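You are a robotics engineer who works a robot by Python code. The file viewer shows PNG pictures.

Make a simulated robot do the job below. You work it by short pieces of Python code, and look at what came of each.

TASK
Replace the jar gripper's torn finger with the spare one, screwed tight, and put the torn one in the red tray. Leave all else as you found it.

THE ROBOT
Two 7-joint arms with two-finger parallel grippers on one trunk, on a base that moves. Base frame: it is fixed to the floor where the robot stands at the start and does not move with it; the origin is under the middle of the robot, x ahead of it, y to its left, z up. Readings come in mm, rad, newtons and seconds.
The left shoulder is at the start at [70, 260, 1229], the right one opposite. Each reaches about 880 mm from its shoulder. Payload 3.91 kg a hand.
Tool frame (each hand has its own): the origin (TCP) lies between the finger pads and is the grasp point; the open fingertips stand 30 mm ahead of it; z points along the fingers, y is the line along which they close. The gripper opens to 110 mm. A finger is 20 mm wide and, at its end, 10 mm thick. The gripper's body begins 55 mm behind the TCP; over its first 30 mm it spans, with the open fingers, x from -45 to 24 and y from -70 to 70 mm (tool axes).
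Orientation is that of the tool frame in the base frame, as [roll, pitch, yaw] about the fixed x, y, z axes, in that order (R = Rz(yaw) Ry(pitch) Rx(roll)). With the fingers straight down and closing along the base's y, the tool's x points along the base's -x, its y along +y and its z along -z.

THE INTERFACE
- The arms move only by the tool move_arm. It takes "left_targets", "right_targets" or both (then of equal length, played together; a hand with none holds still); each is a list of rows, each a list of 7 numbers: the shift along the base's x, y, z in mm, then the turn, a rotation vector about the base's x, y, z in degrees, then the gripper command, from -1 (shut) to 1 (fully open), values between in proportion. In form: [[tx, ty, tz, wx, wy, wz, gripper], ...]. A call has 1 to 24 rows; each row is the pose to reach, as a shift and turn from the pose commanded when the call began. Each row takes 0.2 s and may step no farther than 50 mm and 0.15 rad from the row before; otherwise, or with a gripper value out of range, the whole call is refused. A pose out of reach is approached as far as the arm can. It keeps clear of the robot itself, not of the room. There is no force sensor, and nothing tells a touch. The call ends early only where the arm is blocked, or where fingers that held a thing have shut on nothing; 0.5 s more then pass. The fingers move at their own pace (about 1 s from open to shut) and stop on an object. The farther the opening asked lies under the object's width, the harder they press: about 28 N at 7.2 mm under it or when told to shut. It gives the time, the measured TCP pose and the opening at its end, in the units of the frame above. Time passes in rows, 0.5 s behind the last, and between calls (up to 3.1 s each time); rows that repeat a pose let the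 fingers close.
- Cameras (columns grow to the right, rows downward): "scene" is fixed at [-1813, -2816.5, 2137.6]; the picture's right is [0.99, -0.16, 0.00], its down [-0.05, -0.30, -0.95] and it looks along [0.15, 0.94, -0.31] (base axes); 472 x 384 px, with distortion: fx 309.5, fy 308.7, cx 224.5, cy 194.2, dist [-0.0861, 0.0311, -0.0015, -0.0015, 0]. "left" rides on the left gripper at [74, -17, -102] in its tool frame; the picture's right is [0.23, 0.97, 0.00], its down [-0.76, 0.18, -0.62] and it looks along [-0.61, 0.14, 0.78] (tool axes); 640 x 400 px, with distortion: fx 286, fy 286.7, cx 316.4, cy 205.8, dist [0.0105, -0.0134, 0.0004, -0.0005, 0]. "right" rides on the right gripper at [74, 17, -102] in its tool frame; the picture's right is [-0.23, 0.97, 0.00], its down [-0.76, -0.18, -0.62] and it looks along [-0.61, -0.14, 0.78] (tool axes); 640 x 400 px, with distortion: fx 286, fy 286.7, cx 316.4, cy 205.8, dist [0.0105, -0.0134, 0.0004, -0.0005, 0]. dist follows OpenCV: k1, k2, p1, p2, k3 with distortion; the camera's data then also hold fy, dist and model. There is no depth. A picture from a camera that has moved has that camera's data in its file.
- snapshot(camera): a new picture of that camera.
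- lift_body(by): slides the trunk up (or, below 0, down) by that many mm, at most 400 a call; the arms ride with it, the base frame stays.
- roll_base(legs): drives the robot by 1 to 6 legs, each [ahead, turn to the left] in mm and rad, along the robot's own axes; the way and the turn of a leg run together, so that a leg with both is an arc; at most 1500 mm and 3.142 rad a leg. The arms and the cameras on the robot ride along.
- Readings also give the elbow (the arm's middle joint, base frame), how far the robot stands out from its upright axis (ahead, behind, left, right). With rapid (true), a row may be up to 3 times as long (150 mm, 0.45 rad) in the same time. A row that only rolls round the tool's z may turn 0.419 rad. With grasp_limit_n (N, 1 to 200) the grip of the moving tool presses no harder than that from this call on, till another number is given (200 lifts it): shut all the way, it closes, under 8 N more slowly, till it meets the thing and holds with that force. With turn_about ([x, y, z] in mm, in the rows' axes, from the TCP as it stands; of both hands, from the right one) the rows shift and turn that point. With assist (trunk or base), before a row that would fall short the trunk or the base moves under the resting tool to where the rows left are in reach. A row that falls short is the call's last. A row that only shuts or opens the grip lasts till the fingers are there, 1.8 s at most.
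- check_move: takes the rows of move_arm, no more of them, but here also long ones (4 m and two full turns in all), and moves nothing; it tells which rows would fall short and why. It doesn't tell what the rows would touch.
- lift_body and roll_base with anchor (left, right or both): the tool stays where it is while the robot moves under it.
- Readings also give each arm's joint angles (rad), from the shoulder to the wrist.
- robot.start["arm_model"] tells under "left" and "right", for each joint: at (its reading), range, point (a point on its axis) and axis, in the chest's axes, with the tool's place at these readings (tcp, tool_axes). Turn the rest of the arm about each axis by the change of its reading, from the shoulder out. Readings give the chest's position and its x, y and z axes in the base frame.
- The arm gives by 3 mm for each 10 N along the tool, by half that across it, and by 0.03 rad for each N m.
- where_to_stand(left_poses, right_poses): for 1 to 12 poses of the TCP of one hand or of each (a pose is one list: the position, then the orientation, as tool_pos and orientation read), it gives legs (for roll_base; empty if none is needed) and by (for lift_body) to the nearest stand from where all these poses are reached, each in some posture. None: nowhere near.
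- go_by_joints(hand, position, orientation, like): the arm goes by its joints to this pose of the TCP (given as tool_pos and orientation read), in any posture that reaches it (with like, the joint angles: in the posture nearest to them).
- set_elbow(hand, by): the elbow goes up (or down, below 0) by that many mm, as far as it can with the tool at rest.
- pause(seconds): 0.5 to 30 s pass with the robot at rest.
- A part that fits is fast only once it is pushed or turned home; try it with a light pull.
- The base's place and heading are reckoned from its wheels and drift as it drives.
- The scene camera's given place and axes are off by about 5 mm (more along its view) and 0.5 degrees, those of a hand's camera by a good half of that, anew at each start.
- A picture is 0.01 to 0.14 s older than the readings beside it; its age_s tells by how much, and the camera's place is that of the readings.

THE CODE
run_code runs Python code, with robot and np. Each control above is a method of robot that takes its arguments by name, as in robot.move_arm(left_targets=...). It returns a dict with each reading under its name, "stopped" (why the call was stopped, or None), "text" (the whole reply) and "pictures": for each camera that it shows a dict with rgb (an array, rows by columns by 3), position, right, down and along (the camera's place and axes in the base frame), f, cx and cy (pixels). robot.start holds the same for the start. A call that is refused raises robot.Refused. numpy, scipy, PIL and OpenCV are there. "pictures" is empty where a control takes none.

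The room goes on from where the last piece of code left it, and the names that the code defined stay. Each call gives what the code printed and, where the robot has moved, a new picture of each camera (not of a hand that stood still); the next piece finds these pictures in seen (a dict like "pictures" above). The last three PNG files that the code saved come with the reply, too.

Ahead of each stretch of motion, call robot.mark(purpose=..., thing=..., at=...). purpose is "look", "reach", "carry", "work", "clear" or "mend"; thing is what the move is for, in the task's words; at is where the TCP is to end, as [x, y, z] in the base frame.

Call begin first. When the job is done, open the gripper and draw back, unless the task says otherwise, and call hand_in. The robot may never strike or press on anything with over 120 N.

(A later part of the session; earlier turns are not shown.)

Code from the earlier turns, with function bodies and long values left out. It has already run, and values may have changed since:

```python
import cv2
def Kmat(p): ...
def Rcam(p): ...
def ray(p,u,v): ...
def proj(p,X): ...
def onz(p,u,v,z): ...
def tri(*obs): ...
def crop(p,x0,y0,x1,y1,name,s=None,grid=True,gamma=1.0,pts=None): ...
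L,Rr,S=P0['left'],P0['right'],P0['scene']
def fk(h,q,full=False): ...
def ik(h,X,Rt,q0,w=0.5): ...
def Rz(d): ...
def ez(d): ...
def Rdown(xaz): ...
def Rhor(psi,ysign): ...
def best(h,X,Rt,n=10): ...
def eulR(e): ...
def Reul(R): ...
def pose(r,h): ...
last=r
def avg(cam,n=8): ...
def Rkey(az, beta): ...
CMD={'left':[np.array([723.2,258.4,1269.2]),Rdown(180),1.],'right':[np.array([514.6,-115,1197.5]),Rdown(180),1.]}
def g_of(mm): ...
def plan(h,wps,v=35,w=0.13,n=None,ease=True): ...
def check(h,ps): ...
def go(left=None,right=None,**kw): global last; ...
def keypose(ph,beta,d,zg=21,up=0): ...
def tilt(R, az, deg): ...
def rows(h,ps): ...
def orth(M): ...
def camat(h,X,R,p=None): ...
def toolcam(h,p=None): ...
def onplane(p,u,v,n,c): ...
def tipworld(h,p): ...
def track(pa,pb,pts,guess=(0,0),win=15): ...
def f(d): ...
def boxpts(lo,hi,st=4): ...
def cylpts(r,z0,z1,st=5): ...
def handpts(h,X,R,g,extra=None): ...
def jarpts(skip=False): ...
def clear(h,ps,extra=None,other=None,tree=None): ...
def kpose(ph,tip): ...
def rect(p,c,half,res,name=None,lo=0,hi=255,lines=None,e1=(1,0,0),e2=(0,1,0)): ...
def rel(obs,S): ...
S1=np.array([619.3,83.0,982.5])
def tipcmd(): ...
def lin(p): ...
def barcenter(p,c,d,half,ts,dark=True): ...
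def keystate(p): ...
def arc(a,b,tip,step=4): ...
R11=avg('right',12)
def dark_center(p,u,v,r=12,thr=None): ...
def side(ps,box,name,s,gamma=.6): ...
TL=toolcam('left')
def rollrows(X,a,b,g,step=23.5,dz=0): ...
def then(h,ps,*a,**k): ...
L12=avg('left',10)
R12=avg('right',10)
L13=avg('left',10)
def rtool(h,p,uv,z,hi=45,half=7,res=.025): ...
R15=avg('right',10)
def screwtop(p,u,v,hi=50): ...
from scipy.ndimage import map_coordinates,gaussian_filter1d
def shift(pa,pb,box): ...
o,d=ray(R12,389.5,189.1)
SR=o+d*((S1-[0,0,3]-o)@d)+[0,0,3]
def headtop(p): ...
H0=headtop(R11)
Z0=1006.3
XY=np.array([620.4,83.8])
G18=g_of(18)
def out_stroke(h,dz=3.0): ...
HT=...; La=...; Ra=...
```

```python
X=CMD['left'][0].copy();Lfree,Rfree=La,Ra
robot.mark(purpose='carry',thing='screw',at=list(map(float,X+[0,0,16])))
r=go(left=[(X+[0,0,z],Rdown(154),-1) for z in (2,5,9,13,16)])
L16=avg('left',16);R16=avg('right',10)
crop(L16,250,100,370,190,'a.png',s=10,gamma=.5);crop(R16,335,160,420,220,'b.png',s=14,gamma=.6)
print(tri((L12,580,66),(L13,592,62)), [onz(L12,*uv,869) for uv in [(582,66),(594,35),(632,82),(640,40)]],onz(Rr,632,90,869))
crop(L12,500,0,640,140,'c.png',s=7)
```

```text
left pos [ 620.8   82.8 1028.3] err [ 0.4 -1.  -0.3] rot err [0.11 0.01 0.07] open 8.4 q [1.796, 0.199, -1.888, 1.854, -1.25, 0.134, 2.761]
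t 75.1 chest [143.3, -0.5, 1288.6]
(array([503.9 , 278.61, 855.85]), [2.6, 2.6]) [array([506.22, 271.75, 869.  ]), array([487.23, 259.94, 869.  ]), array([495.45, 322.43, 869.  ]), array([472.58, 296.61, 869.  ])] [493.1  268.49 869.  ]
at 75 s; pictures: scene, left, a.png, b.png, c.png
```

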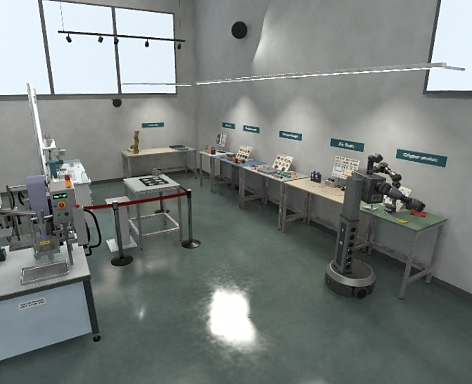

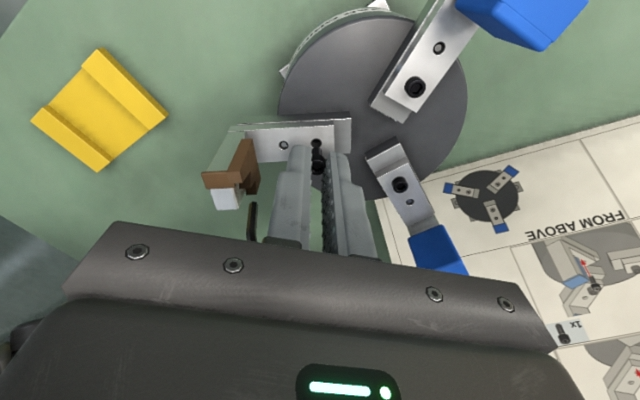

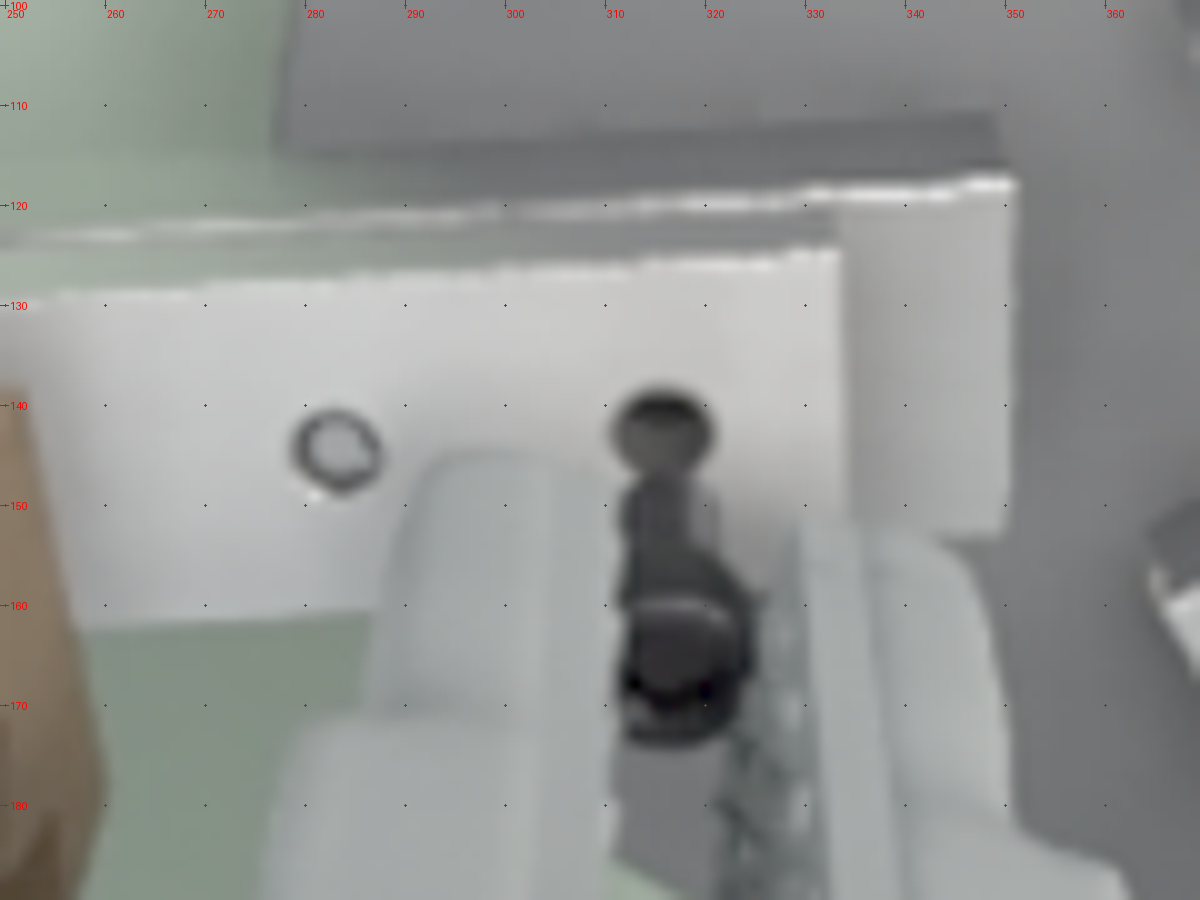

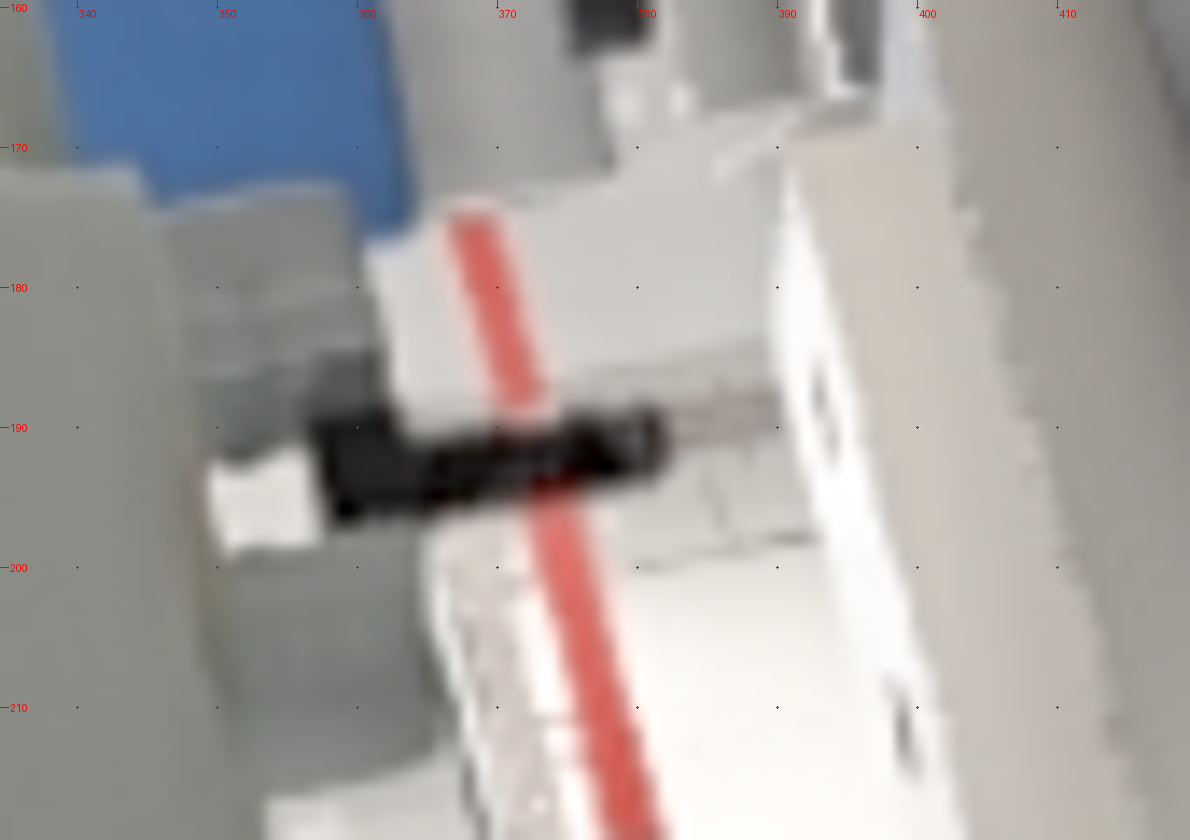

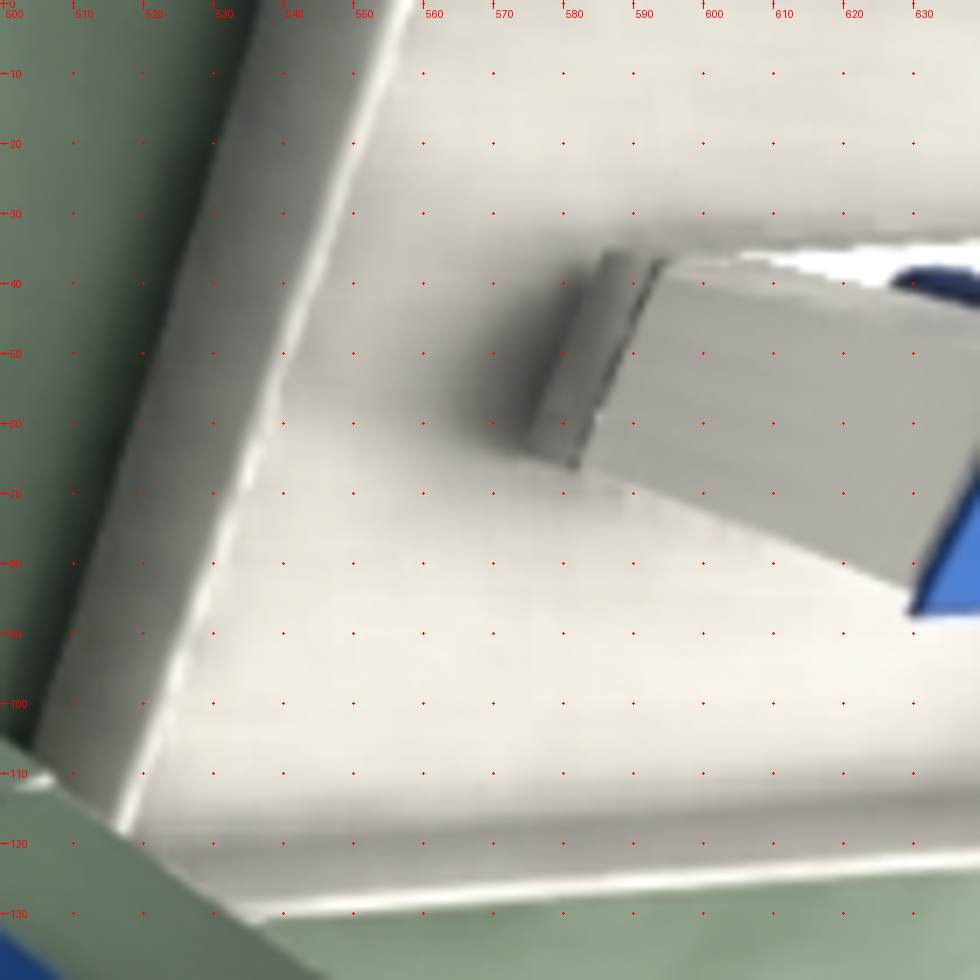

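```python
pl=plan('left',[([585,80,1034],Rdown(150),-1),([510,135,1020],Rdown(140),-1),([478,270,985],Rdown(125),-1),([471,311,945],Rdown(120),-1)])
clear('left',pl,np.linspace([0,0,30],[0,0,46],5));check('left',pl);print(len(pl))
```

```text
left clearance jar/table/other hand
[[ 11  32  40  36  30  42  46  63  83 103 113]
 [127 129 124 118 112 105  98  89  76  54  40]
 [ 65  86 113 142 164 188 215 241 264 284 293]]
left every row is in reach
11
at 75 s; pictures: scene
```

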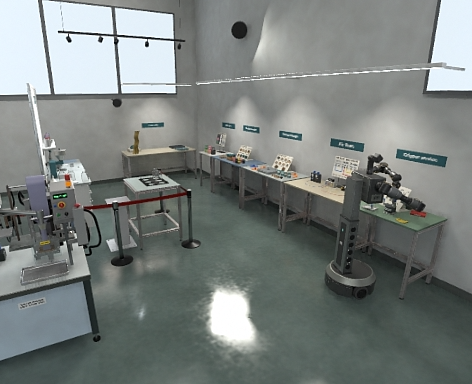

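```python
pl=plan('left',[([585,80,1034],Rdown(150),-1),([510,135,1020],Rdown(140),-1),([478,270,990],Rdown(125),-1),([471,311,945],Rdown(120),-1)],n=14)
robot.mark(purpose='carry',thing='screw',at=[471,311,945])
r=go(left=pl)
L17=avg('left',12);crop(L17,230,70,410,230,'a.png',s=7,gamma=.7);print(L17['position']-camat('left',*CMD['left'][:2])['position'])
```

```text
left pos [468.4 311.  947. ] err [-2.6  0.   2. ] rot err [-0.08  0.26 -0.02] open 8.4 q [1.843, 0.752, -2.423, 2.456, -0.965, -0.347, 2.03]
t 78.5 chest [143.2, -0.0, 1288.7]
[-1.97 -1.7   1.6 ]
at 78 s; pictures: scene, left, a.png
```

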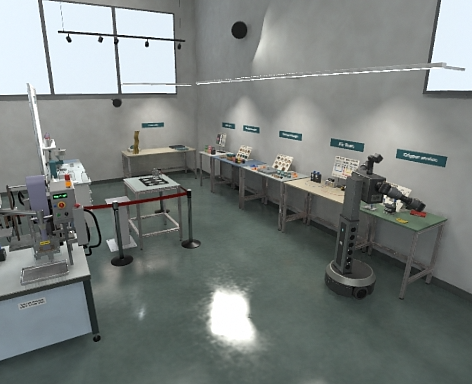

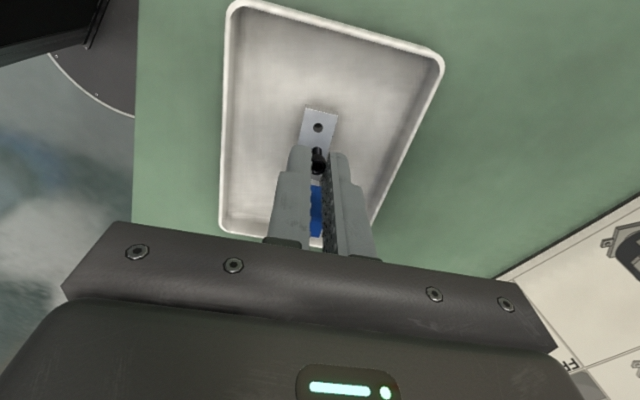

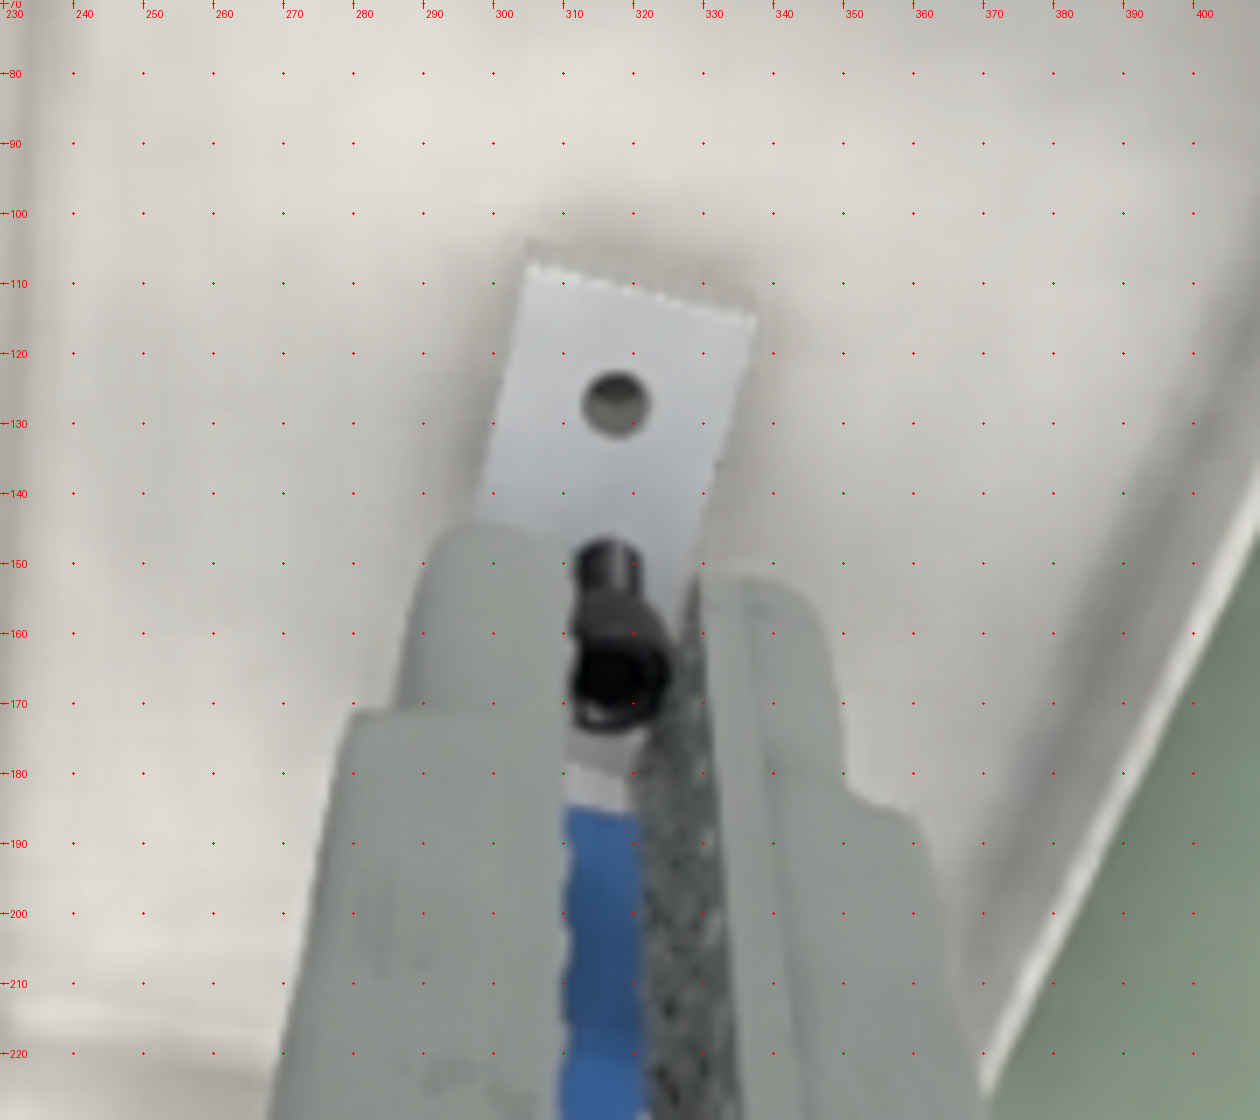

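```python
def edge(p,a,b,w=2.5,n=12,ch=None):
    """line fitted to the strongest edge near the segment a-b; returns two points"""
    g=p['f32'].mean(2) if ch is None else p['f32']@np.array(ch,np.float32)
    a=np.array(a,float);b=np.array(b,float);d=(b-a)/np.linalg.norm(b-a);nn=np.array([-d[1],d[0]]);s=np.arange(-w,w,.05);ts=np.linspace(0,1,n);off=[]
    for t in ts:
        pr=0
        for k in(-1,0,1):
            P=a+(b-a)*t+k*d+s[:,None]*nn;pr=pr+map_coordinates(g,[P[:,1],P[:,0]],order=3)
        off.append(s[np.argmax(np.abs(gaussian_filter1d(pr,6,order=1)))])
    c=np.polyfit(ts,off,1);return a+nn*c[1],b+nn*(c[0]+c[1])
def width(q,e1,e2,z):
    A=[onz(q,*u,z) for u in e1];B=[onz(q,*u,z) for u in e2];d=(A[1]-A[0])/np.linalg.norm(A[1]-A[0])+(B[1]-B[0])/np.linalg.norm(B[1]-B[0]);d/=np.linalg.norm(d)
    return round(float(np.linalg.norm(np.cross(d,(B[0]+B[1]-A[0]-A[1])/2))),2),round(float(np.degrees(np.arctan2(d[1],d[0]))),1)
e1=edge(L17,(304,112),(298,140));e2=edge(L17,(336.7,119),(329.7,146));print(e1,e2)
hc=dark_center(L17,317,127,7);h16=np.array([315.8,142.8]);print(hc)
for z in (76,78,80,82,84): print(z,width(TL,e1,e2,z),onz(TL,*hc,z))
print('L16 hole',onz(TL,*h16,57.1),'pin',onz(TL,283.2,144.6,57.1),width(TL,edge(L16,(262,128.5),(284,127.3)),edge(L16,(262,162),(284,160.7)),57.1))
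print('near foot',width(TL,edge(L16,(386,92),(420,35)),edge(L16,(421,106),(457,53)),57.1))
print('screw top in tool',onz(TL,316.6,166.5,28.1),'tip',onz(TL,316.4,150.6,46.5))
for z in (866,868,870): print(z,np.linalg.norm(onz(L16,99.5,47.5,z)-onz(L16,167,113,z)),np.linalg.norm(onz(L16,99.5,47.5,z)-onz(L16,30.5,121,z)))
print(tri((L,319.5,41),(L17,357,262)),tri((L,436,2),(L17,443,60)),tri((Rr,591,83),(L17,221,231)))
```

```text
(array([304.02, 112.  ]), array([297.88, 139.98])) (array([336.73, 119.01]), array([329.04, 145.83]))
[317.55 127.16]
76 (21.45, -179.7) [ 0.01  0.83 76.  ]
78 (21.69, -179.7) [-0.82  1.04 78.  ]
80 (21.93, -179.7) [-1.65  1.24 80.  ]
82 (22.17, -179.7) [-2.49  1.44 82.  ]
84 (22.41, -179.7) [-3.32  1.65 84.  ]
L16 hole [-2.02  0.16 57.1 ] pin [ -7.7  -18.91  57.1 ] (22.15, 73.1)
near foot (21.93, 13.8)
screw top in tool [-1.22  0.45 28.1 ] tip [-1.62  0.44 46.5 ]
866 66.56437784121958 114.25193704463223
868 66.05991116565143 113.38606408483957
870 65.55544449008327 112.520191125047
(array([562.84, 257.34, 896.71]), [1.17, 1.17]) (array([491.12, 387.77, 878.7 ]), [1.96, 1.96]) (array([466.49, 199.95, 884.7 ]), [1.22, 1.22])
at 78 s; pictures: none, as the robot has not moved
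```

```python
robot.mark(purpose='carry',thing='screw',at=[470.5,310.8,907])
r=go(left=plan('left',[([470.5,310.8,920],Rdown(120),-1)],n=4))
L18=avg('left',12);side([L16,L18],(290,115,345,180),'a.png',13,.6);print(L18['position']-camat('left',*CMD['left'][:2])['position'])
```

```text
left pos [469.1 308.9 921. ] err [-1.4 -1.9  1. ] rot err [-0.   -0.11 -0.08] open 8.4 q [1.693, 0.799, -2.299, 2.412, -1.047, -0.4, 1.997]
t 79.7 chest [144.7, 1.4, 1288.2]
[-2.27 -0.2   0.8 ]
at 80 s; pictures: scene, left, a.png
```

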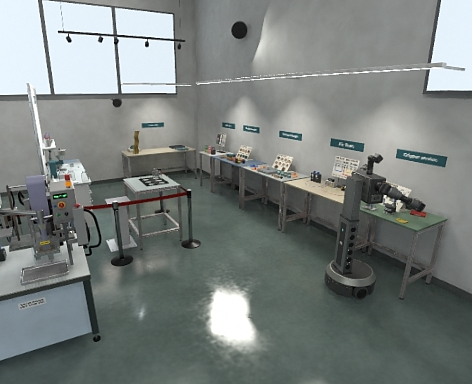

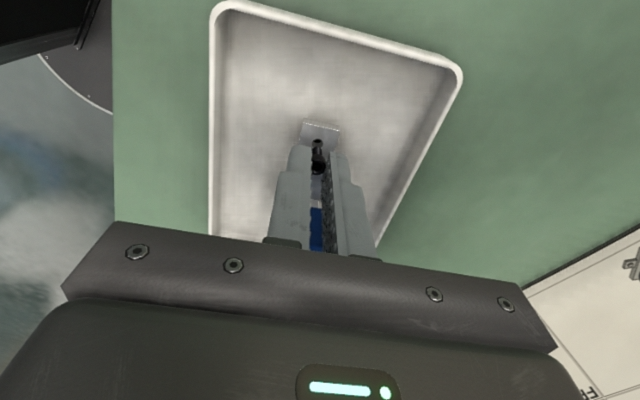

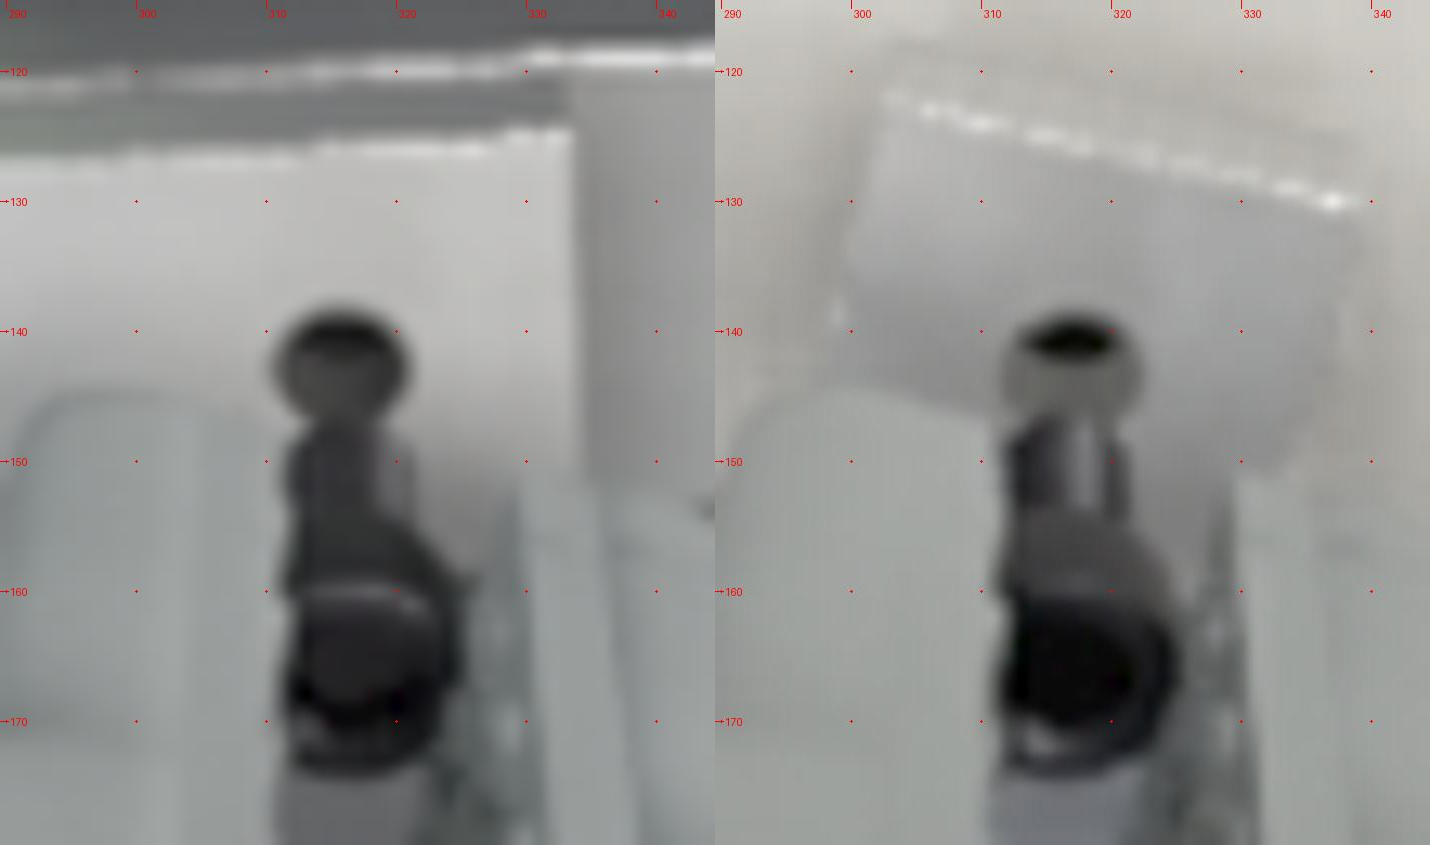

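```python
print(onz(TL,317,143.4,54.5))
r=go(left=plan('left',[([470.3,311.1,913.3],Rdown(120),-1)],n=3))
L19=avg('left',12);side([L18,L19],(290,115,345,180),'a.png',13,.6)
```

```text
[-0.99  0.66 54.5 ]
left pos [469.8 310.4 916.1] err [-0.5 -0.7  2.8] rot err [ 0.04 -0.41  0.09] open 8.4 q [1.614, 0.831, -2.199, 2.398, -1.119, -0.41, 1.988]
t 80.5 chest [144.2, 0.4, 1289.0]
at 81 s; pictures: scene, left, a.png
```

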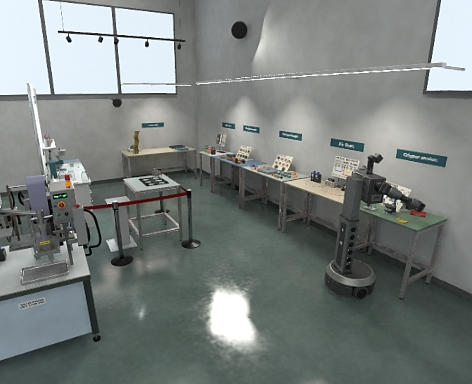

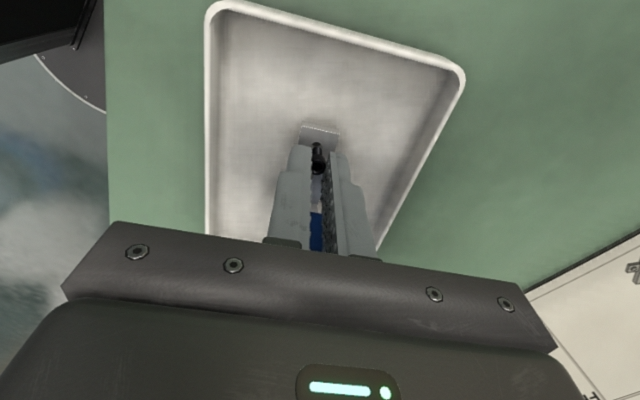

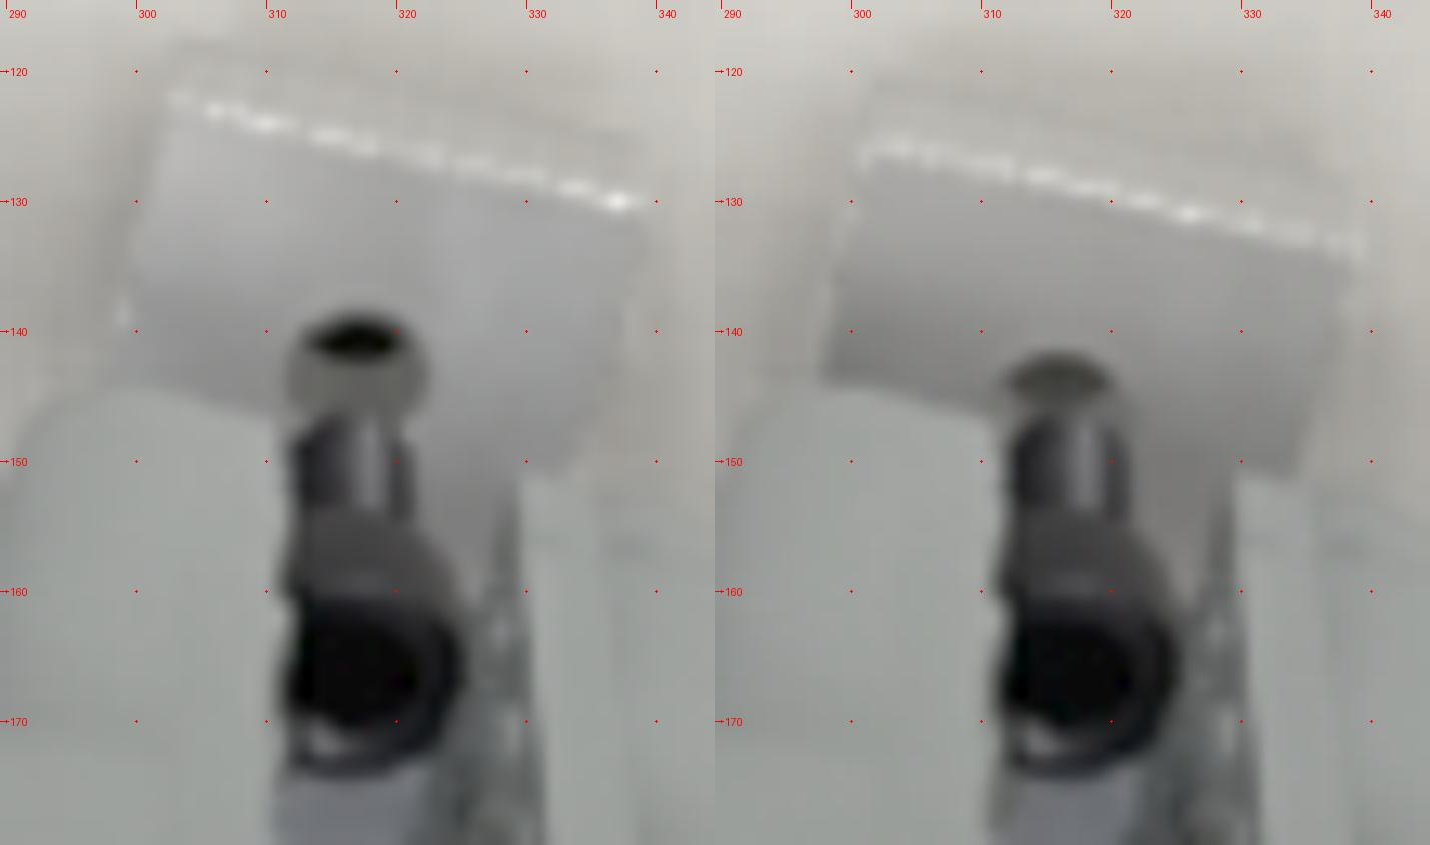

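```python
e1=edge(L19,(300.2,129),(297.5,142),w=2);e2=edge(L19,(338.5,137),(334.7,149),w=2)
for z in (48,50,52,54): print(z,width(TL,e1,e2,z),onz(TL,316,146.7,z))
e1=edge(L18,(301.7,126),(298.3,141),w=2);e2=edge(L18,(338.8,134),(333.7,149),w=2)
for z in (52,54,56,58): print(z,width(TL,e1,e2,z))
Xp=np.array([470.3,311.1,913.3])+.6*ez(120)-.3*ez(30)
r=go(left=plan('left',[(Xp+[0,0,-1.5],Rdown(120),-1),(Xp+[0,0,-5.5],Rdown(120),-1)],n=4))
L20=avg('left',12);side([L19,L20],(290,115,345,180),'a.png',13,.6)
```

```text
48 (21.8, -179.3) [-0.02 -0.17 48.  ]
50 (22.09, -179.3) [-1.01  0.05 50.  ]
52 (22.38, -179.3) [-1.99  0.28 52.  ]
54 (22.67, -179.3) [-2.98  0.51 54.  ]
52 (21.95, 179.9)
54 (22.23, 179.9)
56 (22.52, 179.9)
58 (22.8, 179.9)
left pos [467.8 311.7 914. ] err [-1.94  0.23  6.2 ] rot err [ 0.35 -0.37 -0.02] open 8.5 q [1.604, 0.829, -2.199, 2.393, -1.121, -0.421, 1.986]
t 81.8 chest [143.7, 0.4, 1288.9]
at 82 s; pictures: scene, left, a.png
```

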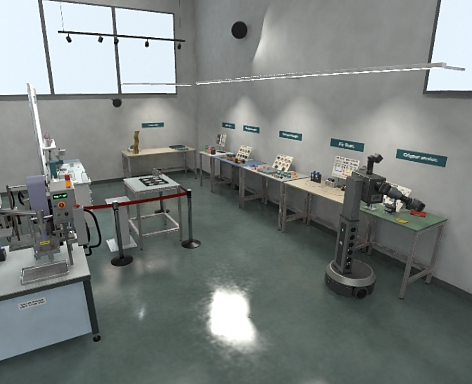

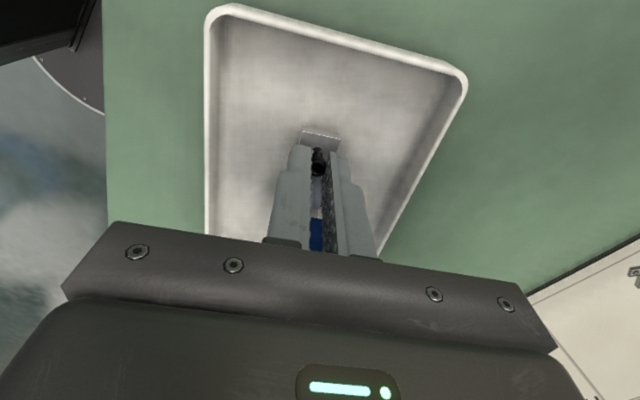

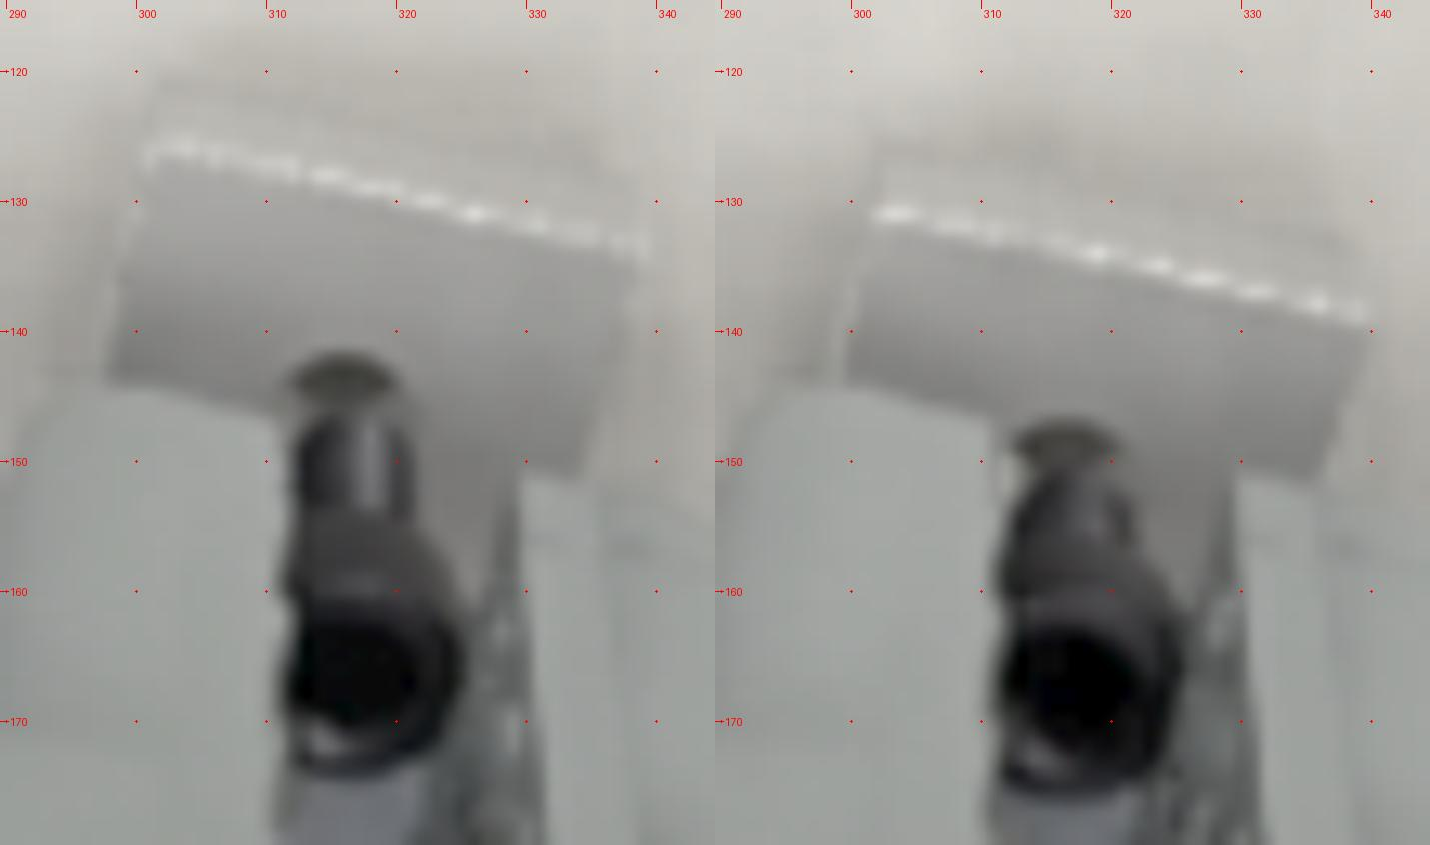

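```python
ST=np.array([-4.3,.5,47.5]);Rl=tilt(Rdown(120),120,7)
print(Rl@np.array([-.122,0,.9925]))
Hh=np.array([470.7,310.6,867.0])
robot.mark(purpose='mend',thing='screw',at=list(map(float,Hh-Rl@ST)))
X0=CMD['left'][0]
pl=[(X0+[0,0,5],Rdown(120),-1),(X0+[0,0,9],Rdown(120),-1)]
pl=then('left',pl,[(Hh+[0,0,2]-Rl@ST,Rl,-1)],n=4)
r=go(left=pl)
L21=avg('left',12);side([L20,L21],(290,115,345,180),'a.png',13,.6)
```

```text
[ 0. -0. -1.]
left pos [469.7 307.4 916.8] err [-1.33 -1.63  0.13] rot err [ 0.14 -0.15 -0.11] open 8.5 q [1.628, 0.702, -2.215, 2.372, -1.204, -0.33, 2.126]
t 83.3 chest [142.7, 0.2, 1289.4]
at 83 s; pictures: scene, left, a.png
```

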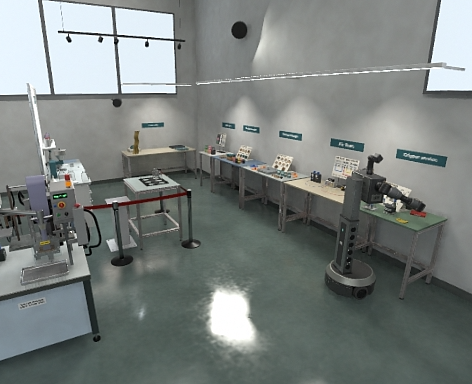

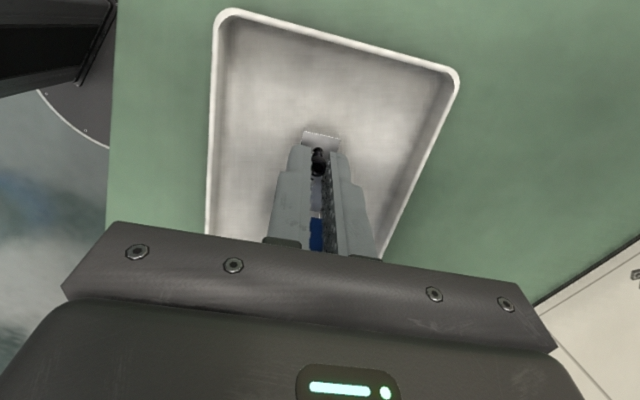

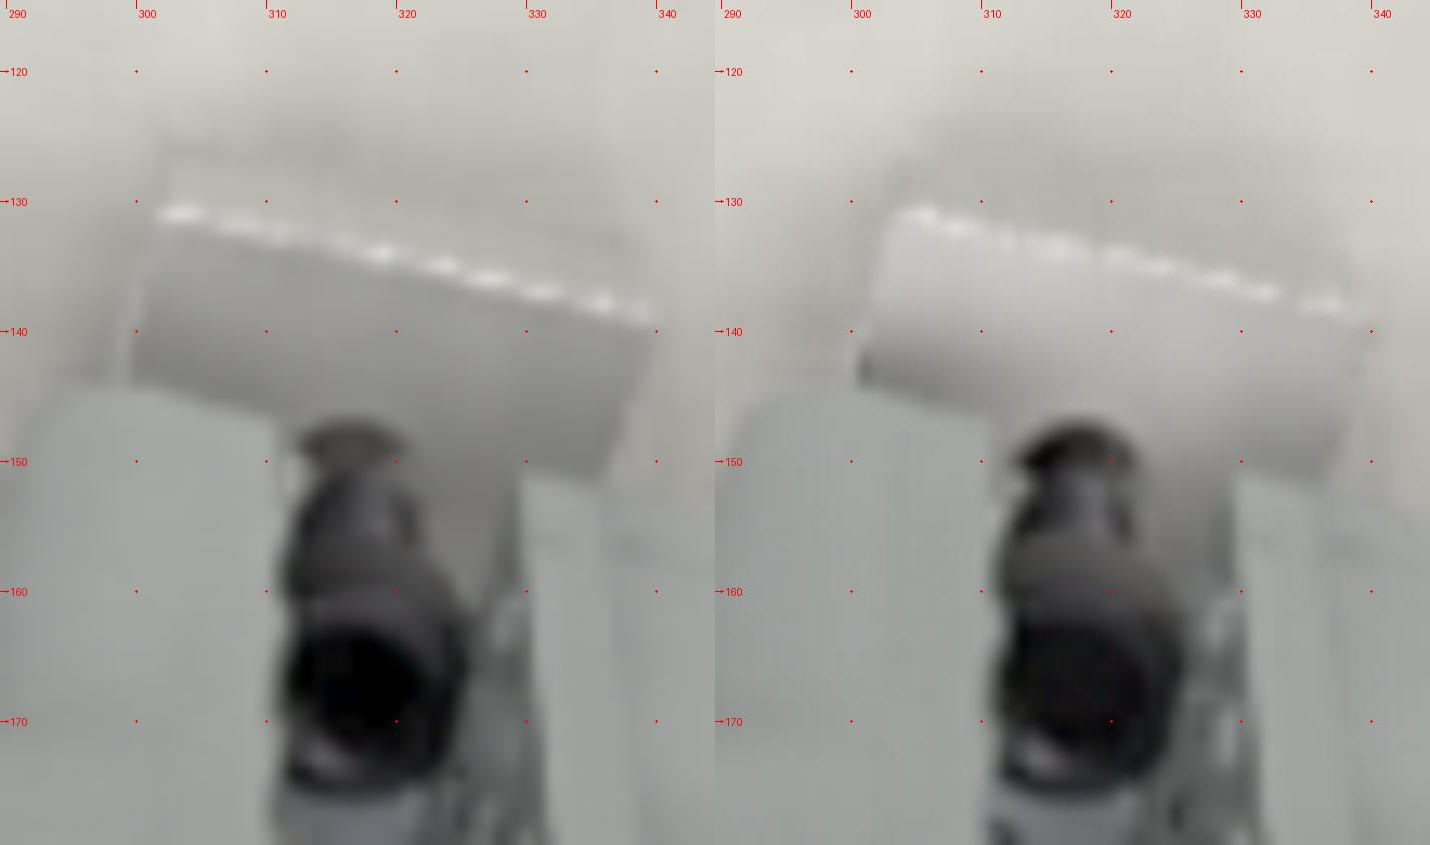

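```python
X0=CMD['left'][0]+.6*ez(120)+.3*ez(30)
r=go(left=[(X0+[0,0,-.5],Rl,-1),(X0+[0,0,-2],Rl,-1),(X0+[0,0,-4],Rl,-1)])
L22=avg('left',12);side([L21,L22],(290,115,345,180),'a.png',13,.6)
```

```text
left pos [469.4 310.1 913.2] err [-1.59  0.4   0.53] rot err [ 0.04 -0.21 -0.1 ] open 8.5 q [1.616, 0.705, -2.217, 2.363, -1.201, -0.34, 2.112]
t 84.2 chest [143.1, 1.5, 1287.5]
at 84 s; pictures: scene, left, a.png
```

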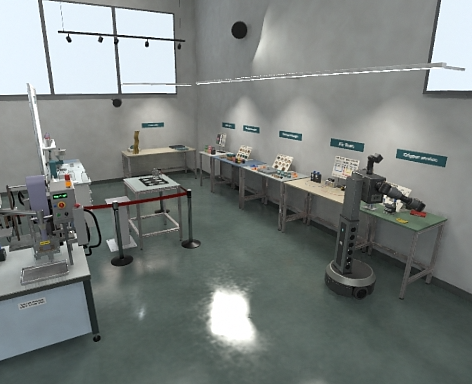

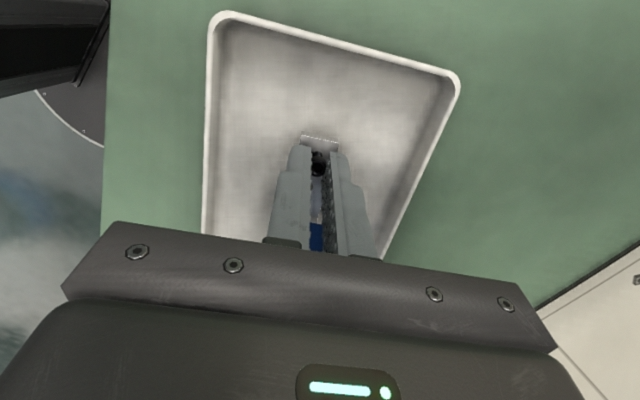

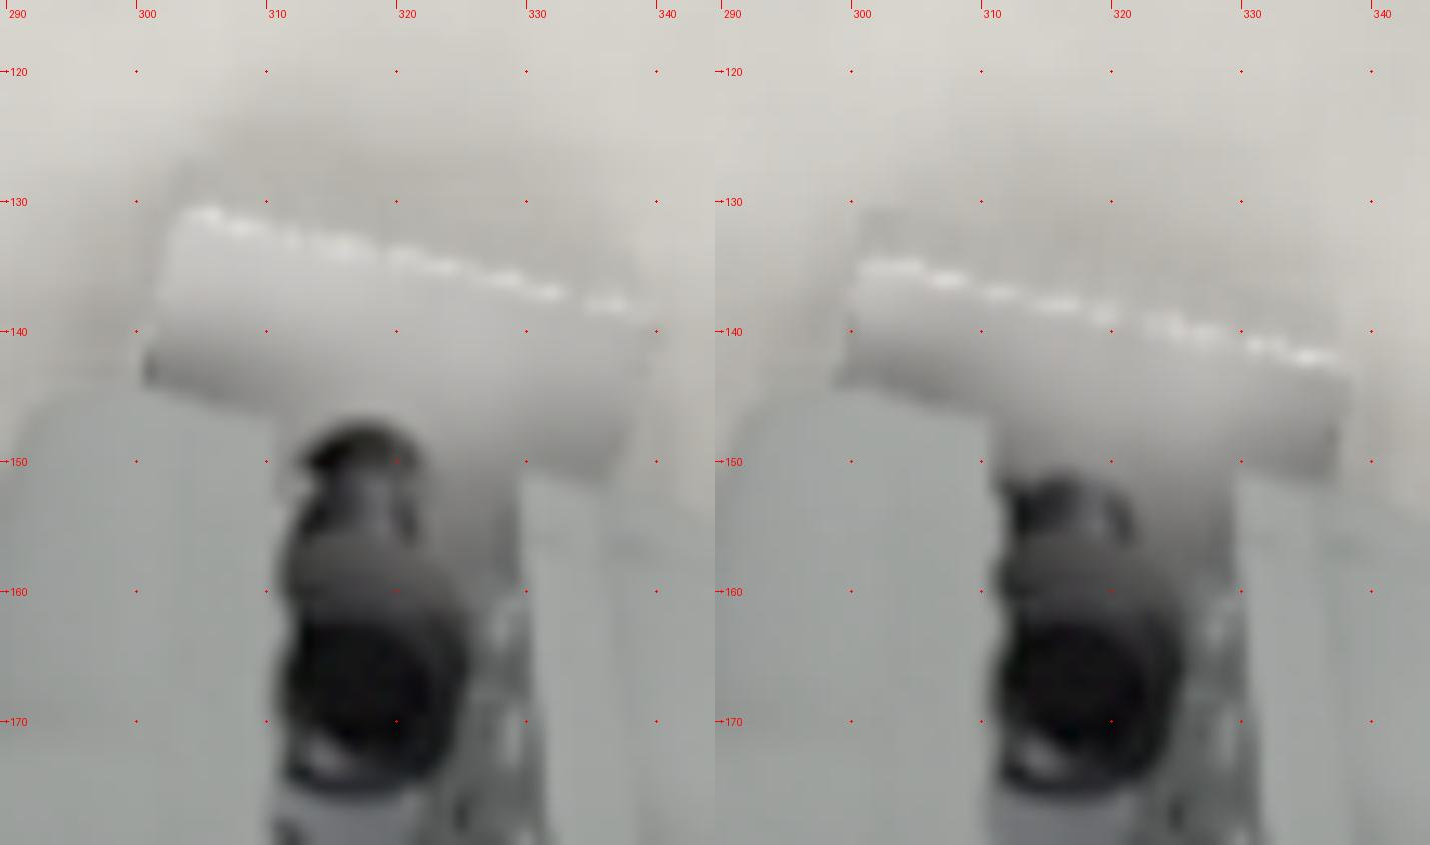

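```python
X0=CMD['left'][0]-.3*ez(30)
robot.mark(purpose='carry',thing='screw',at=list(map(float,X0+[0,0,-5.5])))
r=go(left=[(X0+[0,0,-1.5],Rl,-1),(X0+[0,0,-3.5],Rl,-1),(X0+[0,0,-5.5],Rl,-1)])
L23=avg('left',8);print(L23['position']-L22['position'])
if r['left_tool_pos'][2]<909.5 and L23['position'][2]-L22['position'][2]<-3.5:
    robot.mark(purpose='clear',thing='screw',at=[471,311,945])
    X1=CMD['left'][0]
    pl=then('left',[(X1,Rl,g_of(24)),(X1+[0,0,8],Rl,g_of(26))],[([471,311,950],Rdown(120),g_of(44))],n=3)
    r=go(left=pl)
L24=avg('left',12);side([L22,L23],(290,115,345,180),'a.png',13,.6);crop(L24,250,80,390,260,'b.png',s=6,gamma=.7)
```

```text
left pos [469.9 309.7 907.1] err [-0.83  0.15 -0.07] rot err [ 0.04 -0.08 -0.21] open 8.5 q [1.599, 0.703, -2.217, 2.351, -1.196, -0.353, 2.103]
t 85.1 chest [143.2, 1.4, 1287.5]
[ 0.8 -1.7 -5.8]
left pos [470.4 309.3 949.7] err [-0.6 -1.7 -0.3] rot err [-0.13 -0.12  0.09] open 44.3 q [1.703, 0.843, -2.164, 2.471, -1.176, -0.323, 2.061]
t 86.8 chest [143.5, 1.0, 1287.4]
at 87 s; pictures: scene, left, a.png, b.png
```

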